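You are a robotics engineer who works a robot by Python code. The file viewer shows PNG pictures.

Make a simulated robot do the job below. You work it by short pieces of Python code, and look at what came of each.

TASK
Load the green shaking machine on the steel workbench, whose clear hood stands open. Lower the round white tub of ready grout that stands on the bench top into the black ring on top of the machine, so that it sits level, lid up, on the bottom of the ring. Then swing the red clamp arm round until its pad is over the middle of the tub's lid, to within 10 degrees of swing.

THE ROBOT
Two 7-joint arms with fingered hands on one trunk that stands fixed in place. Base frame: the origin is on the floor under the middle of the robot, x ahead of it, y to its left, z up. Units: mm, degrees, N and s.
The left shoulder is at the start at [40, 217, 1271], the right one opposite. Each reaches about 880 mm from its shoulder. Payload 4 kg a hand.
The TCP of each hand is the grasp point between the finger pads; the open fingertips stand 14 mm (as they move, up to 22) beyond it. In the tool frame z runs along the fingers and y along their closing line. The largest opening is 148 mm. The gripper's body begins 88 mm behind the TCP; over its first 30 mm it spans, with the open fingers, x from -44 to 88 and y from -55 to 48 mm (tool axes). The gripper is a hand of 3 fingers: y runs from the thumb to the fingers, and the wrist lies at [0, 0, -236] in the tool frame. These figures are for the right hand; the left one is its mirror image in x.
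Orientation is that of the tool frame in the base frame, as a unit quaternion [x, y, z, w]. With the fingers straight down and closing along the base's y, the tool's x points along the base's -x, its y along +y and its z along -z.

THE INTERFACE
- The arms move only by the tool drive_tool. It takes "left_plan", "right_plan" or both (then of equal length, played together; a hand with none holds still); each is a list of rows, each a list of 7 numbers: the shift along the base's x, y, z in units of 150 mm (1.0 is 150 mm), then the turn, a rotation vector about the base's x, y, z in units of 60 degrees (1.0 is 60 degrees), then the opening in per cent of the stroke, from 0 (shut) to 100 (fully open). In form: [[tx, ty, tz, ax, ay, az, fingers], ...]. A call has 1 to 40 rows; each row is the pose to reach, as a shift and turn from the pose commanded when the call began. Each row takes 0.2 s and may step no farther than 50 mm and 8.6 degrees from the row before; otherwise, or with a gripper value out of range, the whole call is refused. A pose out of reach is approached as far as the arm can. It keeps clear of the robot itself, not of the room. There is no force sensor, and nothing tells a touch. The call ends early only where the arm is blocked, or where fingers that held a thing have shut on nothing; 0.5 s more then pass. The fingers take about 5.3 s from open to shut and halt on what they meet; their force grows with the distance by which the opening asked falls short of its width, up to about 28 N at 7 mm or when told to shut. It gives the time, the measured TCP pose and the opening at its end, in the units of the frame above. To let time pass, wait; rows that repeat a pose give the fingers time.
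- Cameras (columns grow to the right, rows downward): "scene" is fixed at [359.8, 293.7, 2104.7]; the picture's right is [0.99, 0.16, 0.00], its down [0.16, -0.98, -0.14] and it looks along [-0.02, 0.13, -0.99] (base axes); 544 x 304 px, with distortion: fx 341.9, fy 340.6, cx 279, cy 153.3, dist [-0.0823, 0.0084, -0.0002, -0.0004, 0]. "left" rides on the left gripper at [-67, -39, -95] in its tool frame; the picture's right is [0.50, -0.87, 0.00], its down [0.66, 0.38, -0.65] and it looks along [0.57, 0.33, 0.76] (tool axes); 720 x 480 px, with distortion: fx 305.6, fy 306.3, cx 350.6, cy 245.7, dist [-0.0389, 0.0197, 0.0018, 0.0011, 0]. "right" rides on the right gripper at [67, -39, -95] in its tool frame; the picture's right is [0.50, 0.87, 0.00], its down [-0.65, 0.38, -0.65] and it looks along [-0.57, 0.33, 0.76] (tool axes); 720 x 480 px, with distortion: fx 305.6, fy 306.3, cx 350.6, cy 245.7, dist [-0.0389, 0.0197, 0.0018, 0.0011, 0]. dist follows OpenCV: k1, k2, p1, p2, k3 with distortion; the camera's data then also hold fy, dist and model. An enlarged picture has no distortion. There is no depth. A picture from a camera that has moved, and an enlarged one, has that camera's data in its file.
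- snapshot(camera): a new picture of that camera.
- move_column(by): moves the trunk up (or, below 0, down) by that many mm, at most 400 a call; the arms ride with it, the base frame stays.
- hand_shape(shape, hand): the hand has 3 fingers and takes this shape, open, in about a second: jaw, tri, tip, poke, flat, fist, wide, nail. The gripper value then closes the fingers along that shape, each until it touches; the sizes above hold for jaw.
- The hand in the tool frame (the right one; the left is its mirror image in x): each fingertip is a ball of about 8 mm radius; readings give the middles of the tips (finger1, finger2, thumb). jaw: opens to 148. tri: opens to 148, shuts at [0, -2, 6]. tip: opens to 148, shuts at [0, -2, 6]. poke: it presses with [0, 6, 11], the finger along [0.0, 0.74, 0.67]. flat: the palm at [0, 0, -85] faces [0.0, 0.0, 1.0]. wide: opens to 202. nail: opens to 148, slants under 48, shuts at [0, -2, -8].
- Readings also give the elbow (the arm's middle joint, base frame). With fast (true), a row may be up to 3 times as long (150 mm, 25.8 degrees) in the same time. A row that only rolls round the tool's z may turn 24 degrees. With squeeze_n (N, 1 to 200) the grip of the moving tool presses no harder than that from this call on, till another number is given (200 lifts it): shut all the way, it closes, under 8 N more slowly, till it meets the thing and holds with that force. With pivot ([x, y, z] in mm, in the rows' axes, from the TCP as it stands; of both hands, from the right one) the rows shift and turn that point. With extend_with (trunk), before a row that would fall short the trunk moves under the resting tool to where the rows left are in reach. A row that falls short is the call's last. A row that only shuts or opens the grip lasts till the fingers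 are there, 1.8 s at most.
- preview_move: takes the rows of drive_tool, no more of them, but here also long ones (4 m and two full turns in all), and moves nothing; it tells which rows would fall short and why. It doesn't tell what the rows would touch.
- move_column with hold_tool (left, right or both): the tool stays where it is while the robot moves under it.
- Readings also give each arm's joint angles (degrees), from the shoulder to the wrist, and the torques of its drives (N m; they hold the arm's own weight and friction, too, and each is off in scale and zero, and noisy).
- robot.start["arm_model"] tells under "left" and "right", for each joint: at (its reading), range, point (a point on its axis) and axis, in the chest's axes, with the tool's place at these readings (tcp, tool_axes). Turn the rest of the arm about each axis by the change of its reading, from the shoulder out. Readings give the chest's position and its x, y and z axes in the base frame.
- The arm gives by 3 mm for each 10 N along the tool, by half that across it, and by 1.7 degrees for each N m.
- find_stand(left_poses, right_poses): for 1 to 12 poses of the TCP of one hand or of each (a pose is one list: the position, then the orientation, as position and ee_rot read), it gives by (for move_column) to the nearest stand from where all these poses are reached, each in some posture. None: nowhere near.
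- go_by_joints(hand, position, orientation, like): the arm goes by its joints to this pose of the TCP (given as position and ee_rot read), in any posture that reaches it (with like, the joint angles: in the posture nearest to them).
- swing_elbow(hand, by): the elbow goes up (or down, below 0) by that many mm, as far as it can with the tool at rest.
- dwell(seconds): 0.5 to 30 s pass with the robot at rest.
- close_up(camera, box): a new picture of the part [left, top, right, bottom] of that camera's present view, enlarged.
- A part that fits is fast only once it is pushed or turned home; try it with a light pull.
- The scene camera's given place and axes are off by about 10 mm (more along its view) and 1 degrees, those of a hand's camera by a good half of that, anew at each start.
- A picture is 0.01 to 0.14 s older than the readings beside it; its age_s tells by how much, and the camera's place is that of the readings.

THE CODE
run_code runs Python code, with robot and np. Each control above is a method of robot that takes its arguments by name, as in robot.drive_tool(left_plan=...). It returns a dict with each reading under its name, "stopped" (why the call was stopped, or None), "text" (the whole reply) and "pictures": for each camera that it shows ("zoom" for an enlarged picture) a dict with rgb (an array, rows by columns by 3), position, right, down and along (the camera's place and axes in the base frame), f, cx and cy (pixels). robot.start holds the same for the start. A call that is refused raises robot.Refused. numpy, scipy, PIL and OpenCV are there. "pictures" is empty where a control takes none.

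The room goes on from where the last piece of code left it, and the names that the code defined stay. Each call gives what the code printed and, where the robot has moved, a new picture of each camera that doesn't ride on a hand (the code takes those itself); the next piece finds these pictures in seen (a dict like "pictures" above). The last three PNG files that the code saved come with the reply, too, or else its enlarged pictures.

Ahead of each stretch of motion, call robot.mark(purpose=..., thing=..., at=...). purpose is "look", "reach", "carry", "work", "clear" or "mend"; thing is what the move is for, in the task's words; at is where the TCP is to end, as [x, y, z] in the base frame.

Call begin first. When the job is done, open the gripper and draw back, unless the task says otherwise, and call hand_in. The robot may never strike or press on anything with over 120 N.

Request:
begin()

```text
The code runs in /workdir/runs/start0.
time_s: 0.0
left_position: [360.5, 378.9, 1435.1]
left_ee_rot: [0.001, 1.0, 0.001, -0.001]
left_grip_width: 147.5
left_shape: jaw
left_fingertips: [[-70.8, 40.4, 5.4], [71.1, 41.1, 5.2], [-0.4, -81.3, 6.3]]
left_joint angles: [138.6, -16.1, 84.1, 79.5, -74.0, -150.0, 75.7]
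left_joint torques: [13.04, -2.31, -3.38, -2.93, 0.12, 0.1, -0.06]
left_elbow: [277.6, 143.2, 1545.8]
right_position: [383.2, 13.6, 1463.2]
right_ee_rot: [0.0, 1.0, 0.0, -0.001]
right_grip_width: 147.8
right_shape: jaw
right_fingertips: [[70.7, 40.8, 5.6], [-70.8, 41.2, 6.7], [0.6, -82.1, 6.0]]
right_joint angles: [149.2, 1.1, -106.2, 58.1, -87.9, 142.5, 93.2]
right_joint torques: [12.79, 4.8, 2.96, -3.75, 0.07, 0.0, -0.17]
right_elbow: [232.1, -193.0, 1581.4]
trunk travel left (down, up): [-441.0, 65.0]
chest position: [3.8, 1.0, 1270.2]
chest axes: [[1.0, -0.0002, -0.0038], [0.0002, 1.0, -0.0007], [0.0038, 0.0007, 1.0]]
at 0 s; pictures: scene
```

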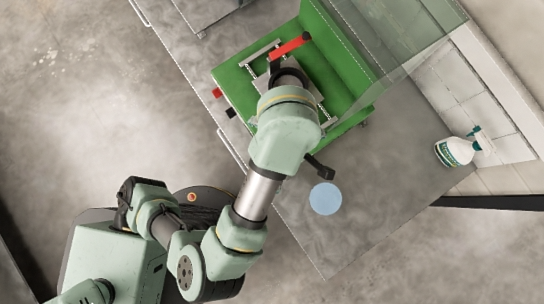

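```python
import json
from PIL import Image
print(robot.start.keys())
print(robot.start['arm_model'])
P={}
for c in ['scene','left','right']:
    r=robot.snapshot(camera=c)
    p=r['pictures'][c]; P[c]=p
    print(c,{k:v for k,v in p.items() if k!='rgb'})
    im=Image.fromarray(p['rgb'])
    im=im.resize((im.width*2,im.height*2),Image.LANCZOS)
    im.save(c+'0.png')
```

```text
dict_keys(['stopped', 'text', 'time_s', 'left_position', 'left_ee_rot', 'left_grip_width', 'left_shape', 'left_fingertips', 'left_joint angles', 'left_joint torques', 'left_elbow', 'right_position', 'right_ee_rot', 'right_grip_width', 'right_shape', 'right_fingertips', 'right_joint angles', 'right_joint torques', 'right_elbow', 'trunk travel left (down, up)', 'chest position', 'chest axes', 'pictures', 'arm_model'])
{'left': {'at': [138.62, -16.14, 84.12, 79.54, -74.01, -150.03, 75.7], 'range': [[-66.0, 170.0], [-23.0, 147.0], [-147.0, 147.0], [2.0, 144.0], [-164.0, 164.0], [-164.0, 164.0], [-172.0, 172.0]], 'point': [[35.2, 145.5, 1.1], [35.2, 215.7, 1.1], [104.5, 185.2, 80.3], [269.3, 142.7, 273.5], [306.8, 208.2, 329.1], [348.0, 376.1, 405.2], [348.3, 376.3, 350.2]], 'axis': [[0.0, -1.0, -0.0007], [-0.7528, -0.0005, 0.6582], [-0.6323, 0.2785, -0.7229], [-0.7676, -0.0988, 0.6333], [-0.218, -0.8889, -0.4029], [0.2096, -0.8405, 0.4996], [-0.0064, -0.0023, 1.0]], 'slides': [False, False, False, False, False, False, False], 'tcp': [349.5, 376.7, 169.6], 'tool_axes': [[-1.0, 0.0013, -0.0064], [0.0013, 1.0, 0.0023], [0.0064, 0.0023, -1.0]]}, 'right': {'at': [149.25, 1.12, -106.24, 58.14, -87.87, 142.49, 93.2], 'range': [[-66.0, 170.0], [-23.0, 147.0], [-147.0, 147.0], [2.0, 144.0], [-164.0, 164.0], [-164.0, 164.0], [-172.0, 172.0]], 'point': [[35.2, -147.3, 0.9], [35.2, -217.5, 0.8], [90.9, -219.7, 95.2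], [228.3, -195.9, 311.5], [280.0, -140.2, 366.5], [370.9, 11.8, 432.2], [371.2, 11.9, 377.2]], 'axis': [[0.0, -1.0, -0.0007], [0.8613, 0.0004, -0.5081], [0.508, -0.0201, 0.8611], [-0.8241, 0.2793, 0.4927], [0.4809, 0.8047, 0.3481], [-0.045, 0.8648, -0.5001], [0.0065, 0.0004, -1.0]], 'slides': [False, False, False, False, False, False, False], 'tcp': [372.4, 11.9, 196.5], 'tool_axes': [[-1.0, 0.0001, -0.0065], [0.0001, 1.0, 0.0004], [0.0065, 0.0004, -1.0]]}}
scene {'position': array([ 359.8,  293.7, 2104.7]), 'right': array([0.9869, 0.1615, 0.    ]), 'down': array([ 0.1599, -0.9777, -0.1363]), 'along': array([-0.022 ,  0.1345, -0.9907]), 'f': 341.9, 'cx': 279.0, 'cy': 153.3, 'fy': 340.6, 'dist': array([-0.0823,  0.0084, -0.0002, -0.0004,  0.    ]), 'model': 'radial', 'age_s': 0.103}
left {'position': array([ 427.4,  339.2, 1530.5]), 'right': array([-5.008e-01, -8.656e-01,  2.000e-04]), 'down': array([-0.6539,  0.3785,  0.6551]), 'along': array([-0.5672,  0.3279, -0.7555]), 'f': 305.6, 'cx': 350.6, 'cy': 245.7, 'fy': 306.3, 'dist': array([-0.0389,  0.0197,  0.0018,  0.0011,  0.    ]), 'model': 'radial', 'age_s': 0.088}
right {'position': array([ 315. ,  -25.7, 1558.3]), 'right': array([-0.5007,  0.8656, -0.0022]), 'down': array([0.6558, 0.381 , 0.6518]), 'along': array([ 0.5651,  0.3249, -0.7584]), 'f': 305.6, 'cx': 350.6, 'cy': 245.7, 'fy': 306.3, 'dist': array([-0.0389,  0.0197,  0.0018,  0.0011,  0.    ]), 'model': 'radial', 'age_s': 0.098}
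at 0 s; pictures: scene0.png, left0.png, right0.png
```

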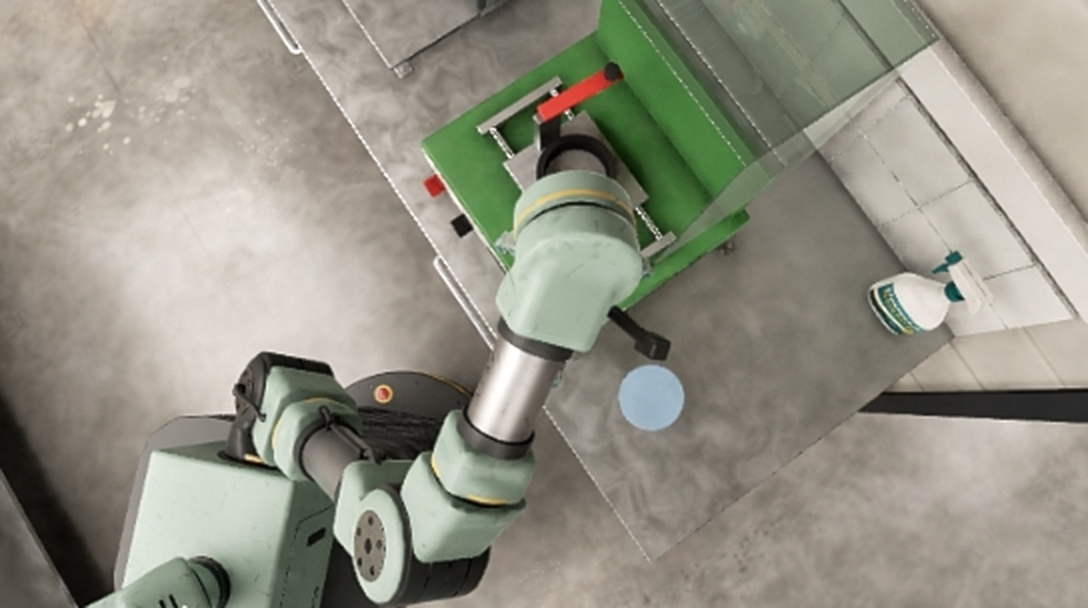

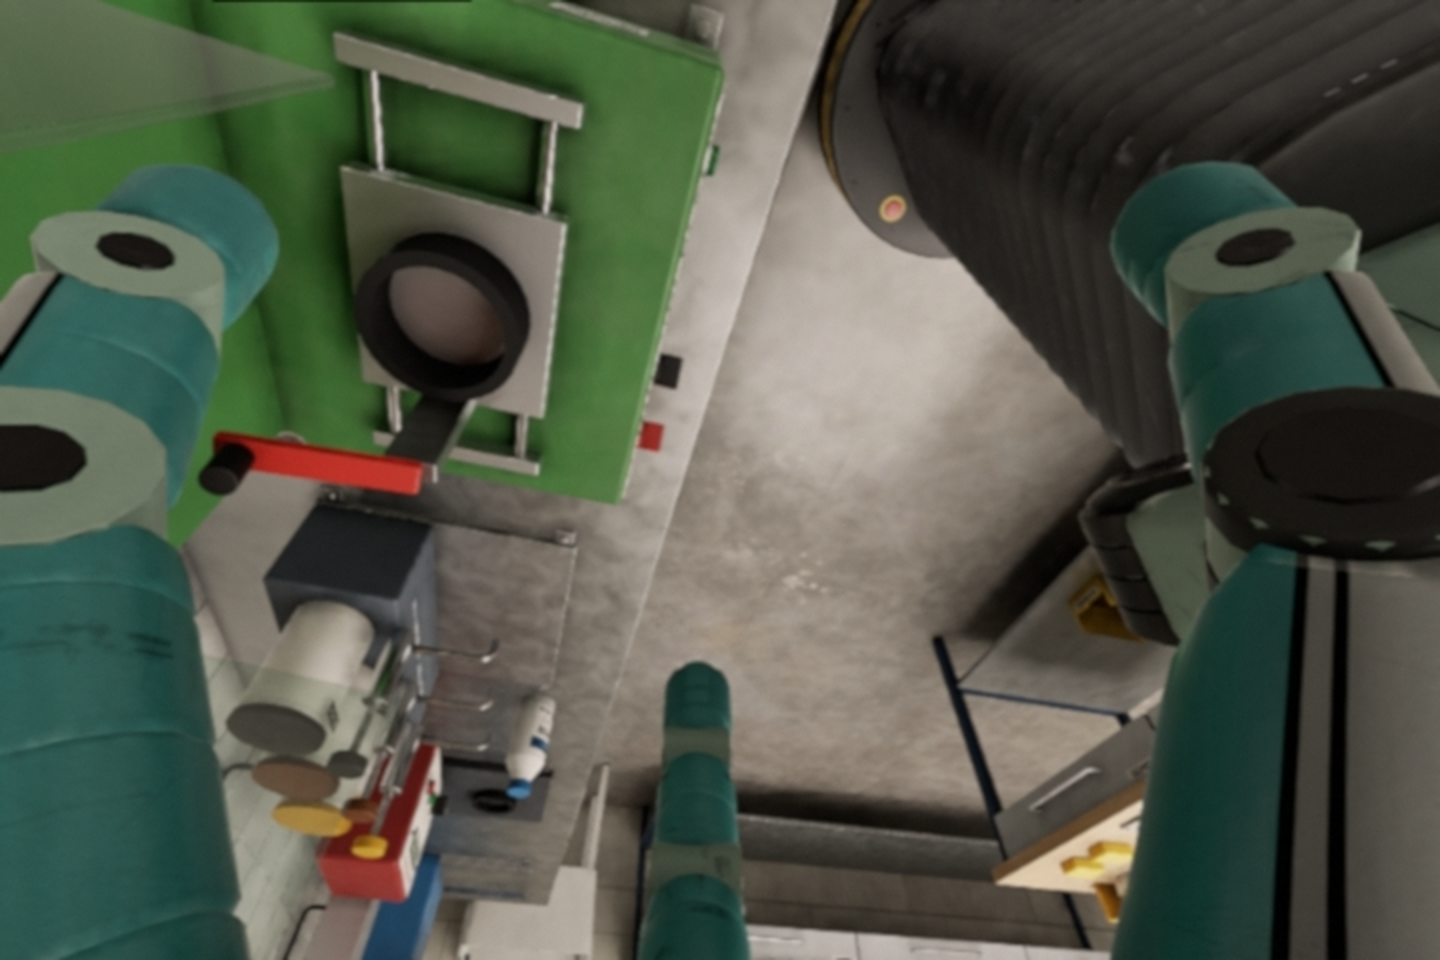

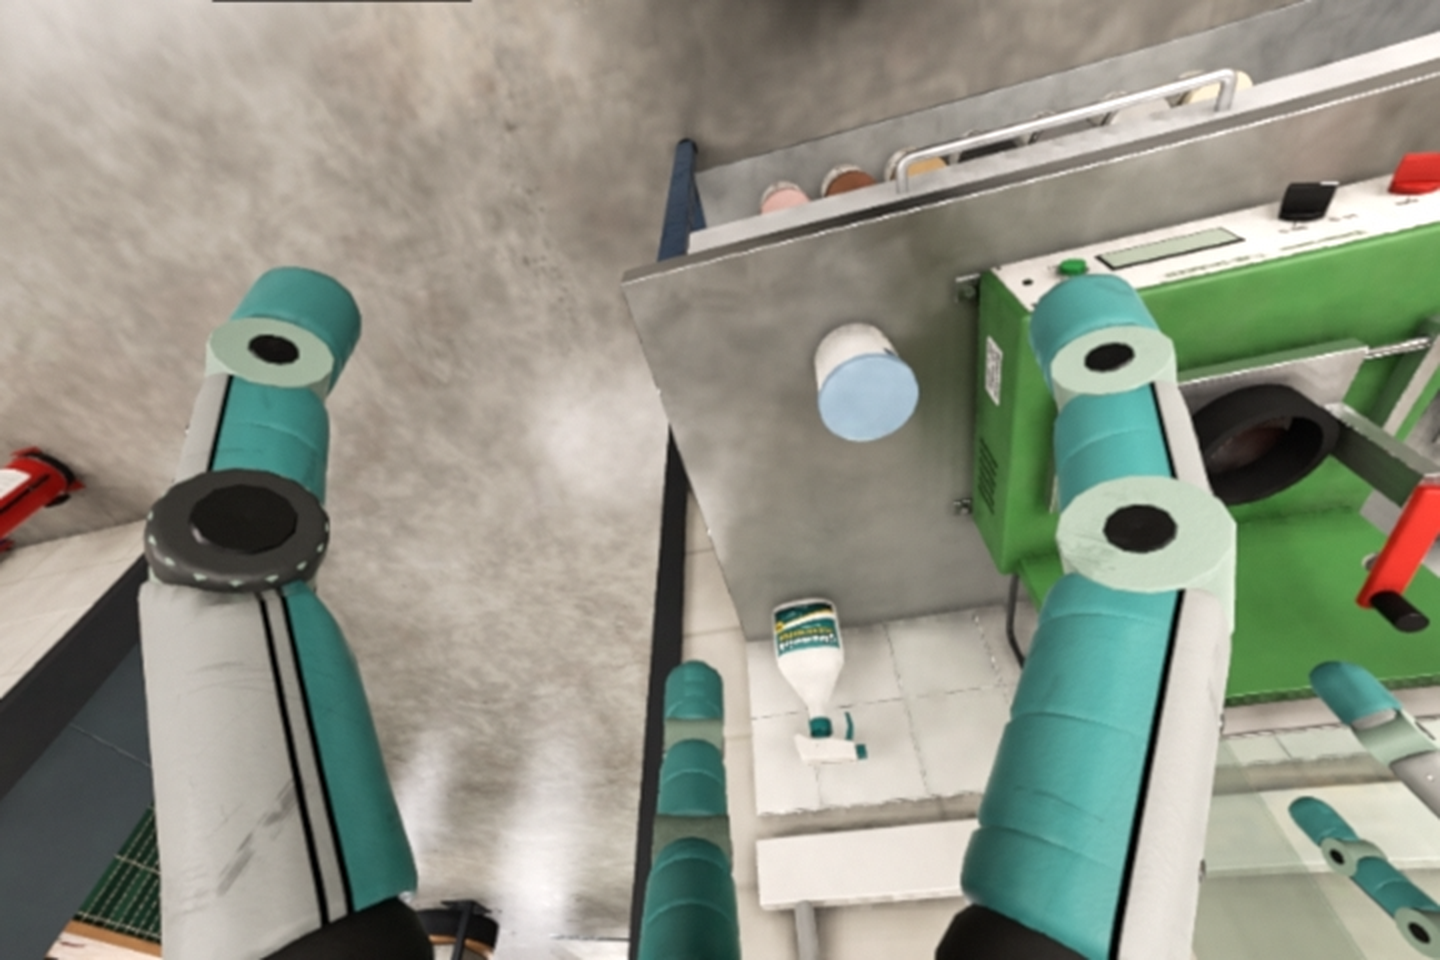

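```python
import cv2
from scipy.spatial.transform import Rotation as Rot
from scipy.optimize import least_squares
def ray(p,u,v):
    K=np.array([[p['f'],0,p['cx']],[0,p.get('fy',p['f']),p['cy']],[0,0,1.]])
    d=np.array(p.get('dist',np.zeros(5)),float)
    x=cv2.undistortPointsIter(np.array([[[u,v]]],float),K,d,None,None,(3,100,1e-10))[0,0] if hasattr(cv2,'undistortPointsIter') else cv2.undistortPoints(np.array([[[u,v]]],float),K,d)[0,0]
    w=x[0]*np.array(p['right'])+x[1]*np.array(p['down'])+np.array(p['along'])
    return np.array(p['position'],float),w/np.linalg.norm(w)
def proj(p,X):
    X=np.atleast_2d(np.array(X,float))-np.array(p['position'])
    C=np.stack([X@np.array(p['right']),X@np.array(p['down']),X@np.array(p['along'])],1)
    K=np.array([[p['f'],0,p['cx']],[0,p.get('fy',p['f']),p['cy']],[0,0,1.]])
    d=np.array(p.get('dist',np.zeros(5)),float)
    return cv2.projectPoints(C,np.zeros(3),np.zeros(3),K,d)[0][:,0]
def onz(p,u,v,z):
    o,w=ray(p,u,v); return o+w*(z-o[2])/w[2]
def tri(*obs):
    A=np.zeros((3,3));b=np.zeros(3);R=[]
    for p,u,v in obs:
        o,w=ray(p,u,v);M=np.eye(3)-np.outer(w,w);A+=M;b+=M@o;R.append((o,M))
    X=np.linalg.solve(A,b)
    return X.round(1),[round(float(np.linalg.norm(M@(X-o))),1) for o,M in R]
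Z={}
def zoom(name,cam,box):
    r=robot.close_up(camera=cam,box=box); p=r['pictures']['zoom']; Z[name]=p
    Image.fromarray(p['rgb']).save(name+'.png')
    print(name,p['rgb'].shape,{k:v for k,v in p.items() if k!='rgb'})
    return p
zoom('s_ring','scene',[230,15,350,105]);
zoom('l_ring','left',[85,100,305,265]);
zoom('r_ring','right',[560,160,720,330]);
```

```text
s_ring (307, 544, 3) {'position': array([ 359.8,  293.7, 2104.7]), 'right': array([0.9869, 0.1615, 0.    ]), 'down': array([ 0.1599, -0.9777, -0.1363]), 'along': array([-0.022 ,  0.1345, -0.9907]), 'f': 1133.2, 'cx': 234.5, 'cy': 468.0, 'age_s': 0.103}
l_ring (482, 720, 3) {'position': array([ 427.4,  339.2, 1530.5]), 'right': array([-5.008e-01, -8.656e-01,  2.000e-04]), 'down': array([-0.6539,  0.3785,  0.6551]), 'along': array([-0.5672,  0.3279, -0.7555]), 'f': 873.9, 'cx': 814.4, 'cy': 426.9, 'age_s': 0.088}
r_ring (482, 720, 3) {'position': array([ 315. ,  -25.7, 1558.3]), 'right': array([-0.5007,  0.8656, -0.0022]), 'down': array([0.6558, 0.381 , 0.6518]), 'along': array([ 0.5651,  0.3249, -0.7584]), 'f': 853.6, 'cx': -328.1, 'cy': 244.8, 'age_s': 0.098}
at 0 s; pictures: s_ring.png, l_ring.png, r_ring.png
```

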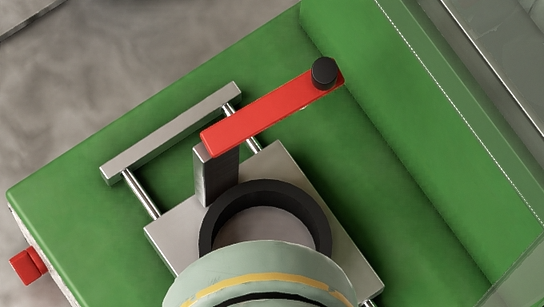

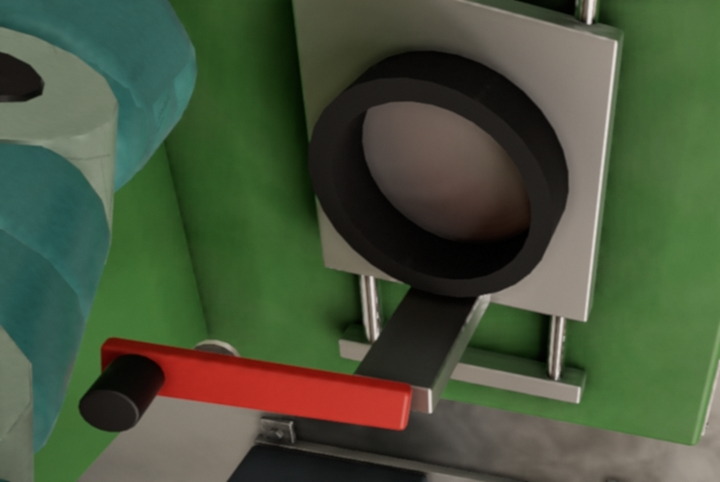

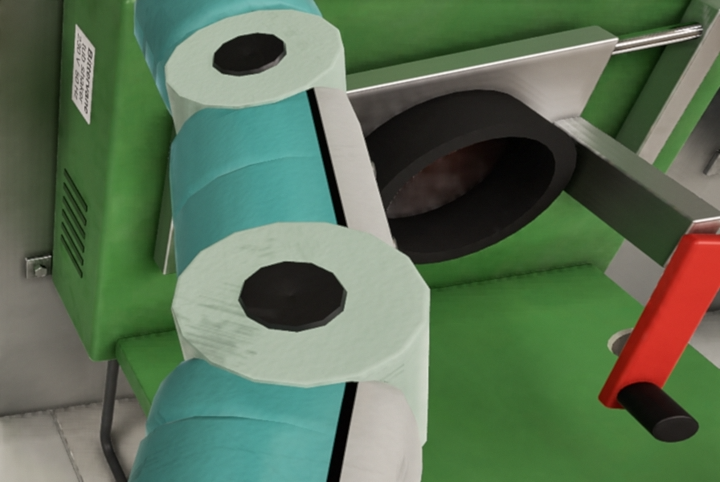

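```python
zoom('s_tub','scene',[280,160,380,235]);
zoom('r_tub','right',[375,145,495,235]);
zoom('s_hood','scene',[280,0,500,170]);
```

```text
s_tub (307, 544, 3) {'position': array([ 359.8,  293.7, 2104.7]), 'right': array([0.9869, 0.1615, 0.    ]), 'down': array([ 0.1599, -0.9777, -0.1363]), 'along': array([-0.022 ,  0.1345, -0.9907]), 'f': 1376.1, 'cx': 64.1, 'cy': -27.1, 'age_s': 0.103}
r_tub (482, 720, 3) {'position': array([ 315. ,  -25.7, 1558.3]), 'right': array([-0.5007,  0.8656, -0.0022]), 'down': array([0.6558, 0.381 , 0.6518]), 'along': array([ 0.5651,  0.3249, -0.7584]), 'f': 1618.4, 'cx': -91.0, 'cy': 538.9, 'age_s': 0.098}
s_hood (307, 544, 3) {'position': array([ 359.8,  293.7, 2104.7]), 'right': array([0.9869, 0.1615, 0.    ]), 'down': array([ 0.1599, -0.9777, -0.1363]), 'along': array([-0.022 ,  0.1345, -0.9907]), 'f': 583.8, 'cx': 71.7, 'cy': 277.3, 'age_s': 0.103}
at 0 s; pictures: s_tub.png, r_tub.png, s_hood.png
```

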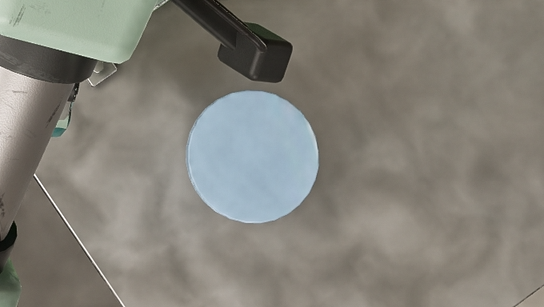

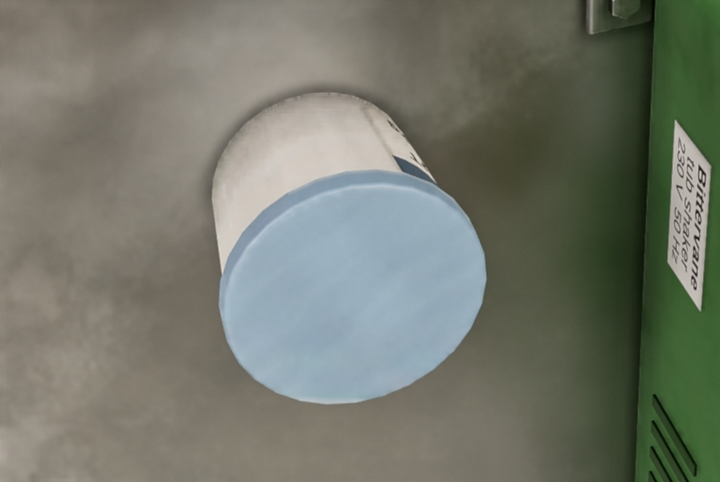

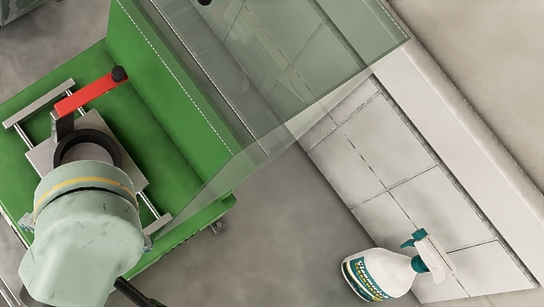

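```python
s,l,r_=Z['s_ring'],Z['l_ring'],Z['r_ring']
print('knob',tri((s,324,69),(l,108,410),(r_,676,428)), tri((l,108,410),(r_,676,428)))
print('plate FL',tri((s,144,228),(l,587,319),(r_,616,40)), tri((l,587,319),(r_,616,40)))
print('plate BL',tri((s,279,140),(l,325,267)))
print('lid',tri((Z['s_tub'],253.5,156.5),(Z['r_tub'],355,293)))
print('bench corner',tri((P['scene'],651/2,561/2),(P['right'],623/2,283/2)))
print('bench back corner',tri((P['scene'],951/2,338/2),(P['right'],747/2,640/2)))
zoom('l_arm','left',[90,190,240,270]);
zoom('r_arm','right',[650,220,720,325]);
zoom('s_arm','scene',[255,25,325,75]);
```

```text
knob (array([ 368.3,  753.1, 1219.7]), [9.0, 1.7, 10.5]) (array([ 373.3,  731.1, 1231.7]), [4.7, 4.7])
plate FL (array([ 219.4,  649.7, 1036.7]), [12.1, 10.8, 12.7]) (array([ 233.1,  618.7, 1064.9]), [3.8, 3.8])
plate BL (array([ 326.6,  783.1, 1007.1]), [1.0, 1.0])
lid (array([522.2, 317.7, 982.8]), [13.1, 13.1])
bench corner (array([572.2,  38.2, 905.1]), [14.6, 14.6])
bench back corner (array([1058.4,  509.1,  898.5]), [11.1, 11.1])
l_arm (482, 720, 3) {'position': array([ 427.4,  339.2, 1530.5]), 'right': array([-5.008e-01, -8.656e-01,  2.000e-04]), 'down': array([-0.6539,  0.3785,  0.6551]), 'along': array([-0.5672,  0.3279, -0.7555]), 'f': 1417.7, 'cx': 1236.3, 'cy': 317.2, 'age_s': 0.088}
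r_arm (482, 720, 3) {'position': array([ 315. ,  -25.7, 1558.3]), 'right': array([-0.5007,  0.8656, -0.0022]), 'down': array([0.6558, 0.381 , 0.6518]), 'along': array([ 0.5651,  0.3249, -0.7584]), 'f': 1381.9, 'cx': -976.8, 'cy': 121.1, 'age_s': 0.098}
s_arm (307, 544, 3) {'position': array([ 359.8,  293.7, 2104.7]), 'right': array([0.9869, 0.1615, 0.    ]), 'down': array([ 0.1599, -0.9777, -0.1363]), 'along': array([-0.022 ,  0.1345, -0.9907]), 'f': 2036.6, 'cx': 205.3, 'cy': 777.2, 'age_s': 0.103}
at 0 s; pictures: l_arm.png, r_arm.png, s_arm.png
```

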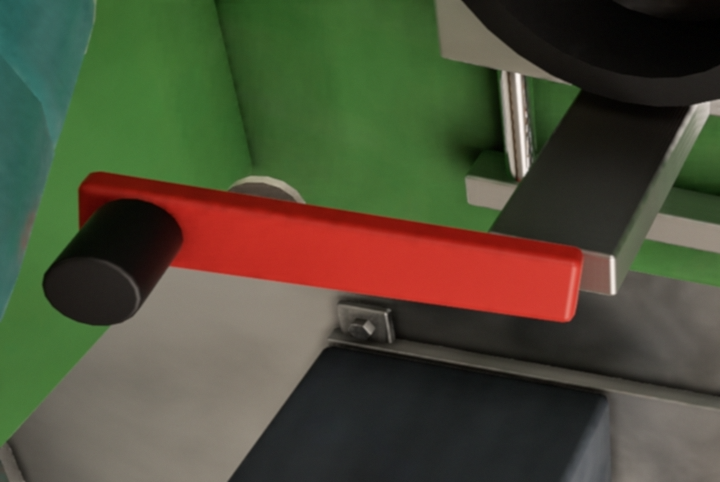

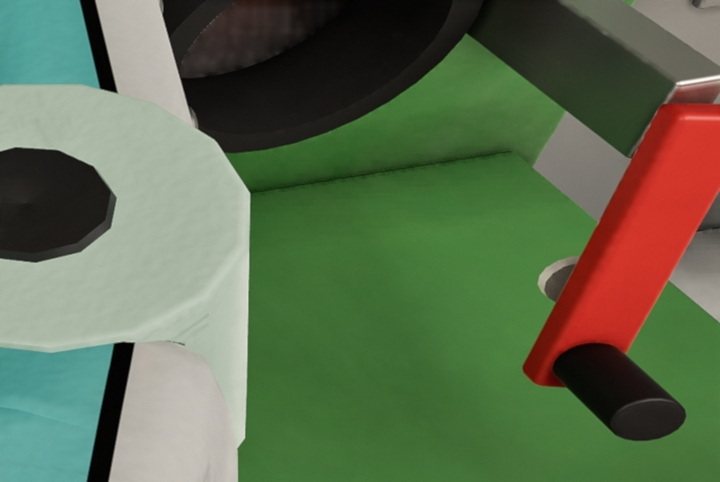

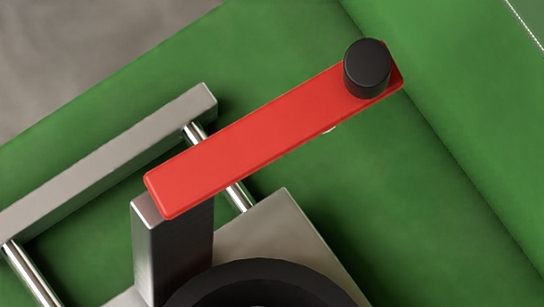

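```python
def zq(name,cam,c,w):
    H={'scene':307/544}.get(cam,482/720)
    W_,H_=(544,304) if cam=='scene' else (720,480)
    x0=min(max(c[0]-w/2,0),W_-w); y0=min(max(c[1]-w*H/2,0),H_-w*H)
    r=robot.close_up(camera=cam,box=[int(x0),int(y0),int(x0+w),int(y0+w*H)]); p=r['pictures']['zoom']; Z[name]=p
    p['cam']=cam
    return p
def sheet(names,fn,cols=2):
    ims=[Z[n]['rgb'] for n in names]
    h=max(i.shape[0] for i in ims);w=max(i.shape[1] for i in ims)
    rows=(len(ims)+cols-1)//cols
    S=np.zeros((rows*h,cols*w,3),np.uint8)
    for k,(n,i) in enumerate(zip(names,ims)):
        y,x=(k//cols)*h,(k%cols)*w
        S[y:y+i.shape[0],x:x+i.shape[1]]=i
        cv2.putText(S,n,(x+4,y+14),0,0.5,(255,255,0),1)
    Image.fromarray(S).save(fn); print(fn,'cell',w,h)
zq('s1','scene',(255,70),92);zq('s2','scene',(345,120),92);zq('s3','scene',(195,195),92);zq('s4','scene',(200,30),92)
zq('s5','scene',(325,275),92);zq('s6','scene',(465,150),92)
sheet(['s1','s2','s3','s4','s5','s6'],'A.png')
zq('l1','left',(200,50),120);zq('l2','left',(320,45),120);zq('l3','left',(285,235),120);zq('l4','left',(445,105),120)
sheet(['l1','l2','l3','l4'],'B.png')
zq('r1','right',(330,135),120);zq('r2','right',(500,155),120);zq('r3','right',(500,255),120);zq('r4','right',(410,350),120)
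sheet(['r1','r2','r3','r4'],'C.png')
```

```text
A.png cell 544 307
B.png cell 720 482
C.png cell 720 482
at 0 s; pictures: A.png, B.png, C.png
```

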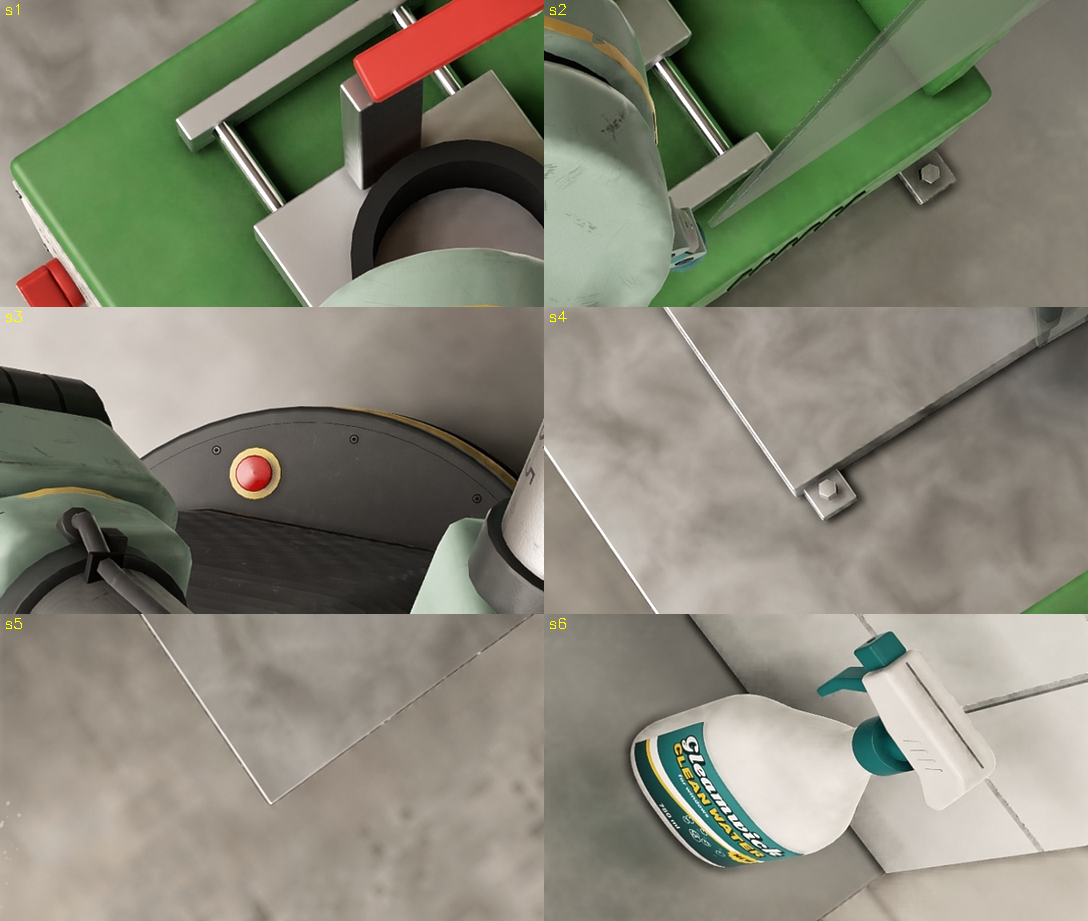

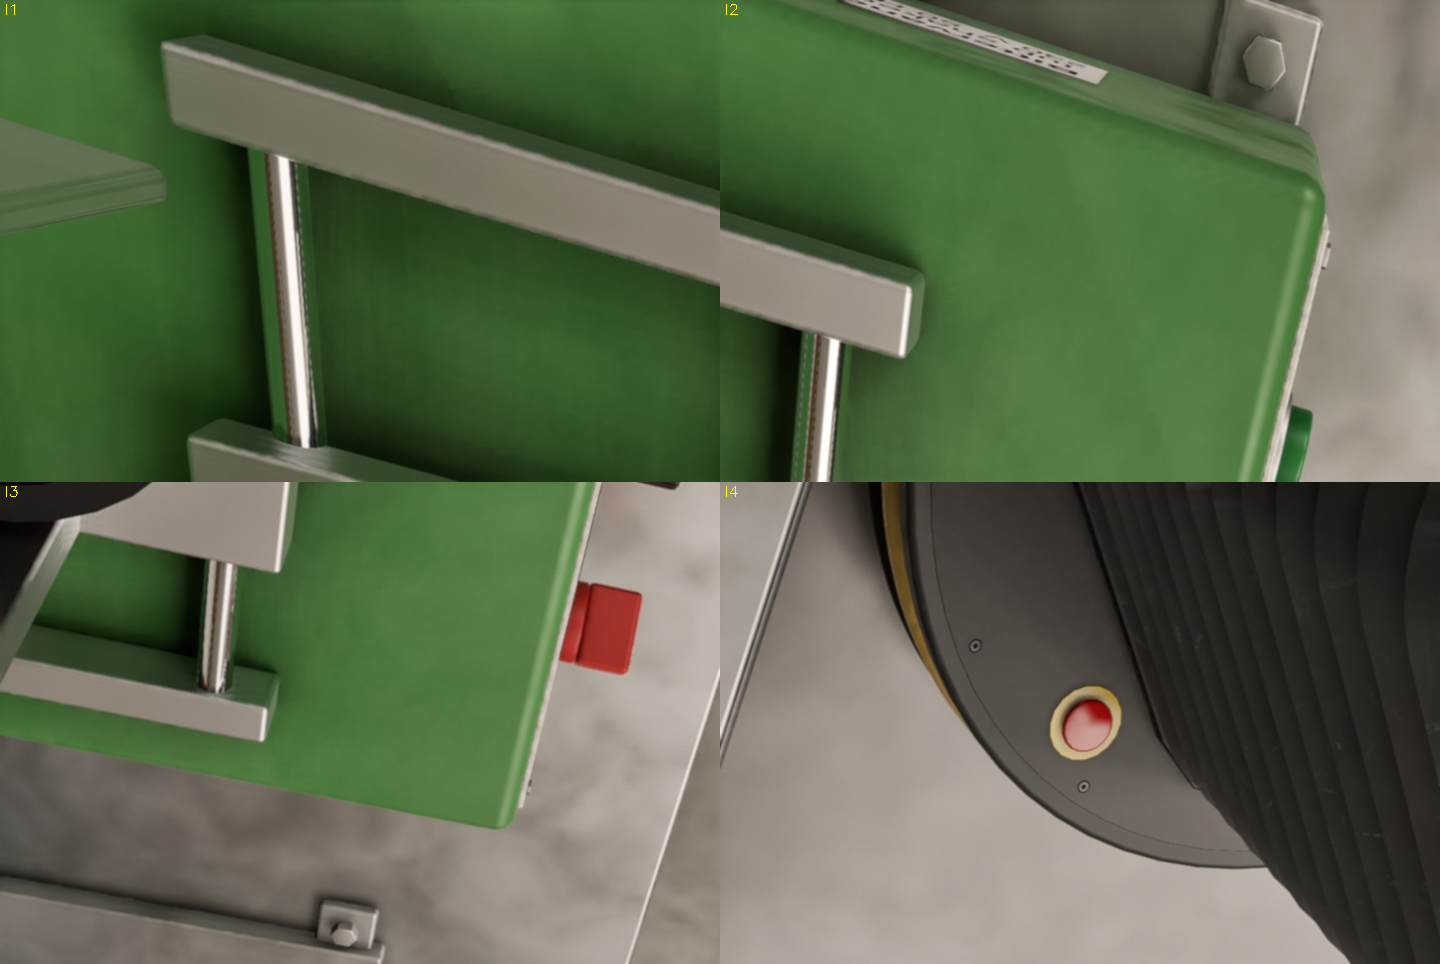

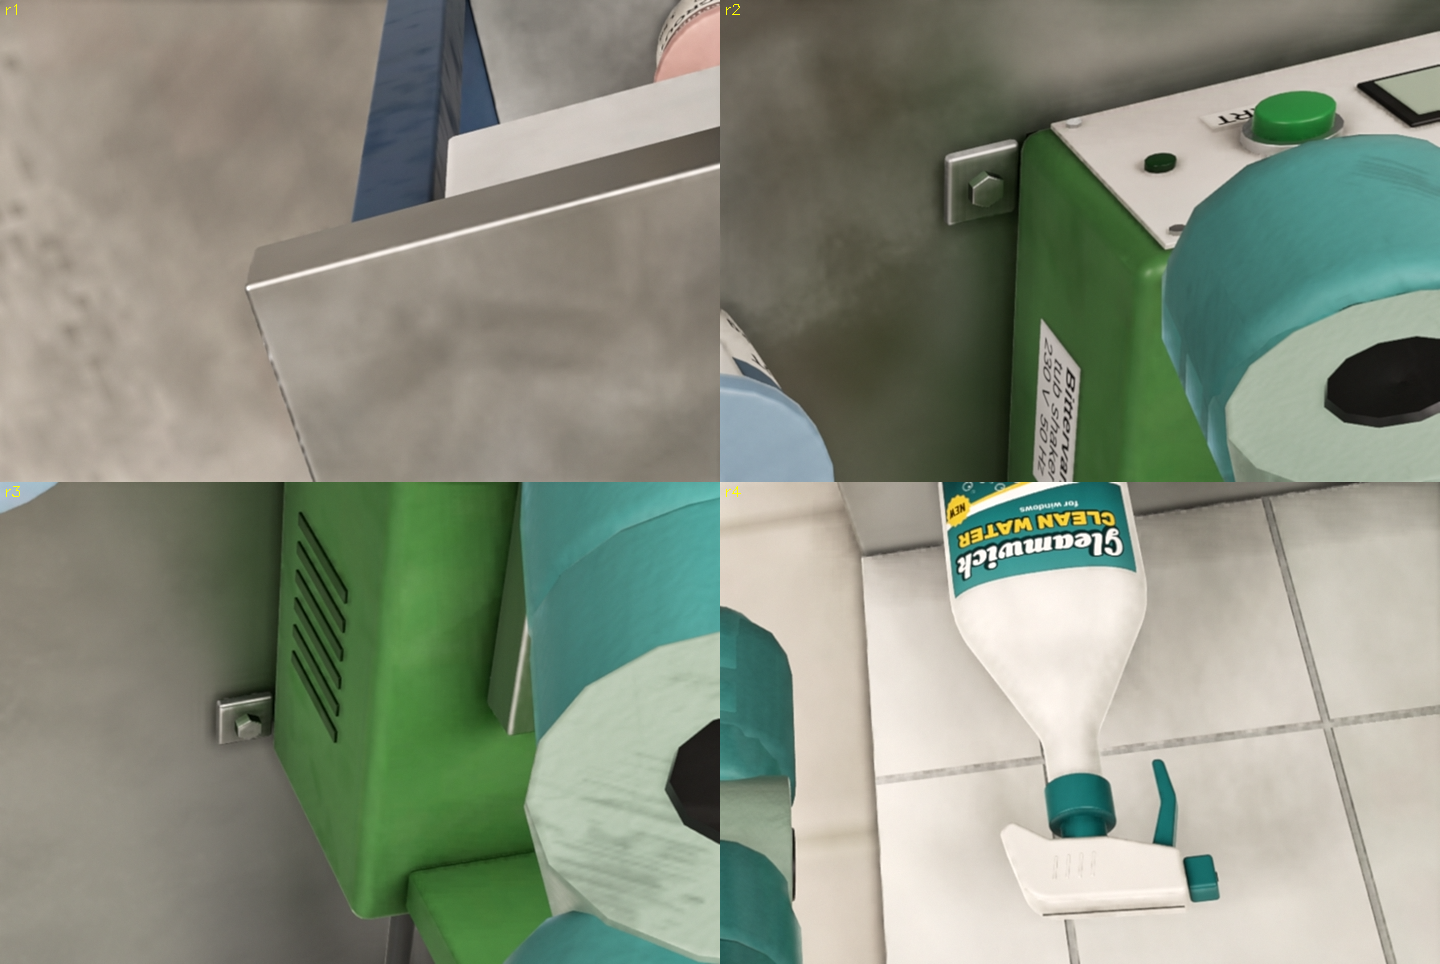

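```python
for n in Z:
    Z[n].setdefault('cam',{'s':'scene','l':'left','r':'right'}[n[0]])
for c in P: P[c]['cam']=c; Z[c+'0']=P[c]
OBS={
'knob':[('s_arm',368,62),('l_arm',91,290),('r_arm',648,419)],
'plFL':[('s1',255,227),('l3',278,570-482),('r_ring',616,40)],
'plBL':[('s_arm',284,187),('l_ring',325,267)],
'plBR':[('s2',691-544,33),('l1',189,439)],
'railLF':[('s1',177,120),('l3',263,739-482)],
'railLB':[('s_arm',203,82),('l_arm',467,203)],
'railRB':[('s2',772-544,151),('l1',163,44),('r3',511,733-482)],
'railRBi':[('s2',757-544,131),('l1',172,122)],
'boltFR':[('l2',1265-720,63),('r2',987-720,192)],
'boltBR':[('s2',931-544,174),('r3',249,728-482)],
'boltN':[('s4',827-544,488-307),('l3',344,935-482)],
'screw1':[('s3',216.5,450-307),('l4',1083.5-720,786.5-482)],
'screw2':[('s3',354,439-307),('l4',975.5-720,645.5-482)],
'bench':[('s5',271,803-614),('r1',248,290)],
'benchB':[('s6',886-544,873-614),('r4',862-720,557-482)],
'trig':[('s6',819-544,692-614),('r4',1158-720,761-482)],
'lid':[('s_tub',254,156.5),('r_tub',356,291)],
'postF':[('s_arm',131,202),('l_arm',613,293)],
'postFi':[('s_arm',151,229),('l_arm',612,256),('r_arm',677,83)],
}
CAMS=['scene','left','right']
def corr(p,x):
    i=CAMS.index(p['cam']); d=x[6*i:6*i+6]
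    Rm=np.stack([p['right'],p['down'],p['along']],1).astype(float)
    U,_,Vt=np.linalg.svd(Rm);Rm=U@Vt
    q=dict(p); q['position']=np.array(p['position'])+Rm@d[:3]
    R2=Rm@Rot.from_rotvec(np.radians(d[3:])).as_matrix()
    q['right'],q['down'],q['along']=R2.T
    return q
SAMEZ=[['plFL','plBL','plBR'],['railLF','railLB','railRB','railRBi'],['boltFR','boltBR','boltN'],['bench','benchB'],['postF','postFi']]
PERP=[('plFL','plBL','plBR'),('railLF','railLB','railRB')]
FIX={}
def BA(verbose=True):
    global CX,PT,BAres
    names=list(OBS)
    X0=np.array([tri(*[(Z[n],u,v) for n,u,v in OBS[k]])[0] if len(OBS[k])>1 else FIX[k][0] for k in names])
    sig=np.array([6,6,12,.6,.6,.6]+[3.5,3.5,5,.35,.35,.35]*2)
    def f(x,pr=False):
        pts=dict(zip(names,x[18:].reshape(-1,3))); res=list(x[:18]/sig); cc={}
        for k in names:
            es=[]
            for n,u,v in OBS[k]:
                if n not in cc: cc[n]=corr(Z[n],x)
                e=(proj(cc[n],pts[k])[0]-[u,v]); sg=np.hypot(1.0,Z[n]['f']*0.0008); res+=list(e/sg); es.append(e.round(1).tolist())
            if pr: print(k,pts[k].round(1),es)
        for g in SAMEZ:
            m=np.mean([pts[k][2] for k in g]); res+=[(pts[k][2]-m)/0.7 for k in g]
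        for a,b,c in PERP:
            u=pts[a]-pts[b];v=pts[c]-pts[b]; res.append(u@v/np.linalg.norm(u)/np.linalg.norm(v)/0.006)
        for k,(X,s_) in FIX.items(): res+=list((pts[k]-X)/s_)
        return np.array(res)
    BAres=least_squares(f,np.r_[np.zeros(18),X0.ravel()],loss='soft_l1',f_scale=2)
    CX=BAres.x[:18];PT=dict(zip(names,BAres.x[18:].reshape(-1,3)))
    if verbose: f(BAres.x,True)
    print(CX.reshape(3,6).round(2),BAres.cost)
    cov=np.linalg.inv(BAres.jac.T@BAres.jac); sd=np.sqrt(np.diag(cov))[18:].reshape(-1,3)
    print({k:sd[i].round(1).tolist() for i,k in enumerate(names) if k in('lid','knob','plFL')})
BA()
def C(n): return corr(Z[n],CX)
```

```text
knob [ 371.   720.7 1240.3] [[0.4, 0.6], [-0.2, 0.5], [-0.2, -0.5]]
plFL [ 229.9  622.8 1065.4] [[0.3, 0.7], [-0.4, -0.1], [0.5, -0.2]]
plBL [ 339.1  732.1 1065.7] [[-0.4, -0.0], [0.1, -0.4]]
plBR [ 462.4  608.5 1065.5] [[0.7, -0.2], [0.1, 0.1]]
railLF [ 175.2  678.  1055. ] [[-0.6, 0.3], [-0.4, 0.1]]
railLB [ 285.9  787.9 1055.2] [[0.2, -1.2], [0.6, -0.8]]
railRB [ 516.7  554.9 1054.8] [[1.0, 0.6], [0.4, 0.4], [-0.0, 1.1]]
railRBi [ 506.7  564.7 1055. ] [[0.6, -0.3], [0.2, 0.0]]
boltFR [394.  357.6 923.2] [[-0.2, -0.5], [0.6, -0.5]]
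boltBR [631.2 592.2 923.2] [[-0.8, -0.8], [-0.7, 0.2]]
boltN [ -7.1 818.1 923.1] [[-0.1, 0.9], [-0.5, 0.5]]
screw1 [-113.8  212.   267.6] [[0.0, 0.0], [-0.0, 0.0]]
screw2 [  7.5 243.9 265.1] [[-0.0, -0.1], [0.0, -0.0]]
bench [582.5  28.8 914.6] [[0.6, 0.3], [0.3, -0.3]]
benchB [1065.2  504.6  914.6] [[-0.5, -0.4], [-0.5, 0.4]]
trig [ 905.   559.8 1109.9] [[0.8, 0.8], [0.9, -0.5]]
lid [ 524.1  304.1 1004.8] [[-2.0, -1.1], [-1.0, 0.7]]
postF [ 271.9  665.6 1172.8] [[0.3, 0.2], [0.0, 0.2]]
postFi [ 283.2  654.1 1172.9] [[-0.5, -0.1], [-0.2, -0.2], [0.0, -0.0]]
[[ 5.2   8.52  2.7  -0.81  0.42 -0.82]
 [-1.66 -0.36  6.13 -0.01 -0.12  0.3 ]
 [ 0.71  0.72 -7.63 -0.11  0.13 -0.07]] 10.111326931483442
{'knob': [3.8, 7.7, 5.7], 'plFL': [4.4, 6.7, 7.5], 'lid': [4.0, 4.0, 8.4]}
at 0 s; pictures: none, as the robot has not moved
```

```python
def circ(pts):
    pts=np.array(pts)[:,:2];A=np.c_[2*pts,np.ones(len(pts))];s=np.linalg.lstsq(A,(pts**2).sum(1),rcond=None)[0]
    r=np.sqrt(s[2]+s[0]**2+s[1]**2);return s[:2].round(1),round(r,1),(np.linalg.norm(pts-s[:2],axis=1)-r).std().round(2)
def cz(n,pix,z): return circ([onz(C(n),u,v,z) for u,v in pix])
print('lid s',cz('s_tub',[(188,157),(319,157),(253,91),(253,223),(300,110),(300,203)],1004.8))
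print('lid r',cz('r_tub',[(486,280),(330,404),(226,320),(370,184),(460,343),(260,383),(270,222),(460,212)],1004.8))
print('tub bottom',cz('r_tub',[(212,195),(222,155),(250,120),(290,98),(325,92),(360,98),(385,113)],914.6))
for z in (992,994,996,998): print('lid lower edge',z,cz('r_tub',[(219,300),(225,262),(246,228),(290,190),(330,175),(372,170),(410,175),(437,186)],z))
inner=[(340,175),(349,131),(376,107),(409,101),(445,108),(480,127),(510,158),(528,196),(530,232),(515,260),(487,276),(450,279),(412,268),(378,246),(352,213)]
outer=[(309,165),(316,124),(340,93),(375,78),(420,78),(553,212),(545,254),(521,284),(482,297),(440,294),(392,276),(350,246),(321,207)]
for z in (1095,1100,1105,1110):
    print(z,'in',cz('l_ring',inner,z),'out',cz('l_ring',outer,z),'s_in',cz('s1',[(373,250),(380,215),(400,187),(430,167),(465,161),(500,168),(530,188)],z),'s_out',cz('s1',[(351,250),(360,207),(385,172),(422,147),(465,139),(508,147),(540,167)],z), 'r_in',cz('r_ring',[(556,160),(545,143),(515,137),(470,143),(420,170),(390,205),(385,235),(405,250),(440,247),(490,229),(535,196)],z))
for z in (1065.5,1068,1071):
    print('floor',z,cz('l_ring',[(363,130),(365,160),(383,195),(415,223),(450,238),(485,241),(520,233)],z),cz('s1',[(378,252),(392,222),(420,198),(460,187),(495,192),(525,210)],z))
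print('arm corners', tri((C('s_arm'),145,176),(C('l_arm'),570,319)),tri((C('s_arm'),169,217),(C('l_arm'),577,259),(C('r_arm'),669,118)),tri((C('s_arm'),403,82),(C('l_arm'),82,184),(C('r_arm'),535,384)))
print('hood tip',tri((C('s2'),712-544,222),(C('l1'),163,190)))
print('hood top corner', tri((C('scene0'),940/2,40/2),(C('right0'),1228/2,802/2)))
```

```text
lid s (array([525.4, 303.7]), np.float64(51.8), np.float64(0.34))
lid r (array([527. , 306.1]), np.float64(52.2), np.float64(0.34))
tub bottom (array([524.9, 302.9]), np.float64(43.2), np.float64(0.06))
lid lower edge 992 (array([528.1, 306.8]), np.float64(52.5), np.float64(0.25))
lid lower edge 994 (array([527.3, 305.6]), np.float64(52.4), np.float64(0.25))
lid lower edge 996 (array([526.6, 304.4]), np.float64(52.2), np.float64(0.25))
lid lower edge 998 (array([525.8, 303.3]), np.float64(52.0), np.float64(0.25))
1095 in (array([343.1, 621.7]), np.float64(49.9), np.float64(0.81)) out (array([343.9, 622.3]), np.float64(62.5), np.float64(0.57)) s_in (array([342.9, 621.2]), np.float64(47.6), np.float64(0.11)) s_out (array([343.4, 621.3]), np.float64(59.3), np.float64(0.22)) r_in (array([346.1, 626.7]), np.float64(49.4), np.float64(1.6))
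1100 in (array([344.1, 618.4]), np.float64(49.3), np.float64(0.8)) out (array([344.9, 619.1]), np.float64(61.8), np.float64(0.56)) s_in (array([343. , 619.5]), np.float64(47.3), np.float64(0.11)) s_out (array([343.5, 619.7]), np.float64(59.0), np.float64(0.22)) r_in (array([345.7, 619.8]), np.float64(48.8), np.float64(1.58))
1105 in (array([345. , 615.2]), np.float64(48.7), np.float64(0.79)) out (array([345.8, 615.8]), np.float64(61.0), np.float64(0.55)) s_in (array([343.1, 617.9]), np.float64(47.1), np.float64(0.11)) s_out (array([343.6, 618. ]), np.float64(58.7), np.float64(0.22)) r_in (array([345.4, 612.8]), np.float64(48.3), np.float64(1.56))
1110 in (array([346., 612.]), np.float64(48.1), np.float64(0.78)) out (array([346.7, 612.6]), np.float64(60.3), np.float64(0.55)) s_in (array([343.3, 616.2]), np.float64(46.9), np.float64(0.11)) s_out (array([343.7, 616.3]), np.float64(58.5), np.float64(0.22)) r_in (array([345. , 605.8]), np.float64(47.8), np.float64(1.55))
floor 1065.5 (array([346.7, 616.5]), np.float64(49.2), np.float64(0.66)) (array([344.4, 618.2]), np.float64(47.6), np.float64(0.08))
floor 1068 (array([347.2, 615.1]), np.float64(49.0), np.float64(0.66)) (array([344.4, 617.4]), np.float64(47.5), np.float64(0.08))
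floor 1071 (array([347.7, 613.3]), np.float64(48.7), np.float64(0.65)) (array([344.5, 616.4]), np.float64(47.4), np.float64(0.08))
arm corners (array([ 276.9,  674. , 1185.5]), [0.4, 0.4]) (array([ 291.8,  657.8, 1180.8]), [0.6, 0.9, 1.2]) (array([ 388.8,  730.7, 1207.1]), [0.4, 0.4, 0.6])
hood tip (array([ 462.8,  461.3, 1287.2]), [0.0, 0.0])
hood top corner (array([ 693.3,  812.6, 1307.5]), [80.0, 80.0])
at 0 s; pictures: none, as the robot has not moved
```

```python
zq('la','left',(140,232),120);zq('lb','left',(205,225),120);zq('ra','right',(680,290),120);zq('rb','right',(680,235),120)
sheet(['la','lb','ra','rb'],'A.png')
zq('sa','scene',(288,48),60)
Image.fromarray(Z['sa']['rgb']).resize((1088,614),Image.BICUBIC).save('B.png')
def axdist(n,u,v,c):
    o,w=ray(C(n),u,v); t=((np.array(c)-o[:2])@w[:2])/(w[:2]@w[:2]); X=o+t*w
    return np.linalg.norm(X[:2]-c).round(1),X[2].round(1)
for uv in [(212,200),(216,240),(220,270),(386,114),(410,145),(435,181)]: print(uv,axdist('r_tub',*uv,[525.3,303.5]))
```

```text
A.png cell 720 482
(212, 200) (np.float64(42.9), np.float64(901.5))
(216, 240) (np.float64(45.9), np.float64(935.9))
(220, 270) (np.float64(47.7), np.float64(960.4))
(386, 114) (np.float64(41.2), np.float64(891.2))
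(410, 145) (np.float64(44.4), np.float64(924.8))
(435, 181) (np.float64(46.9), np.float64(959.7))
at 0 s; pictures: A.png, B.png
```

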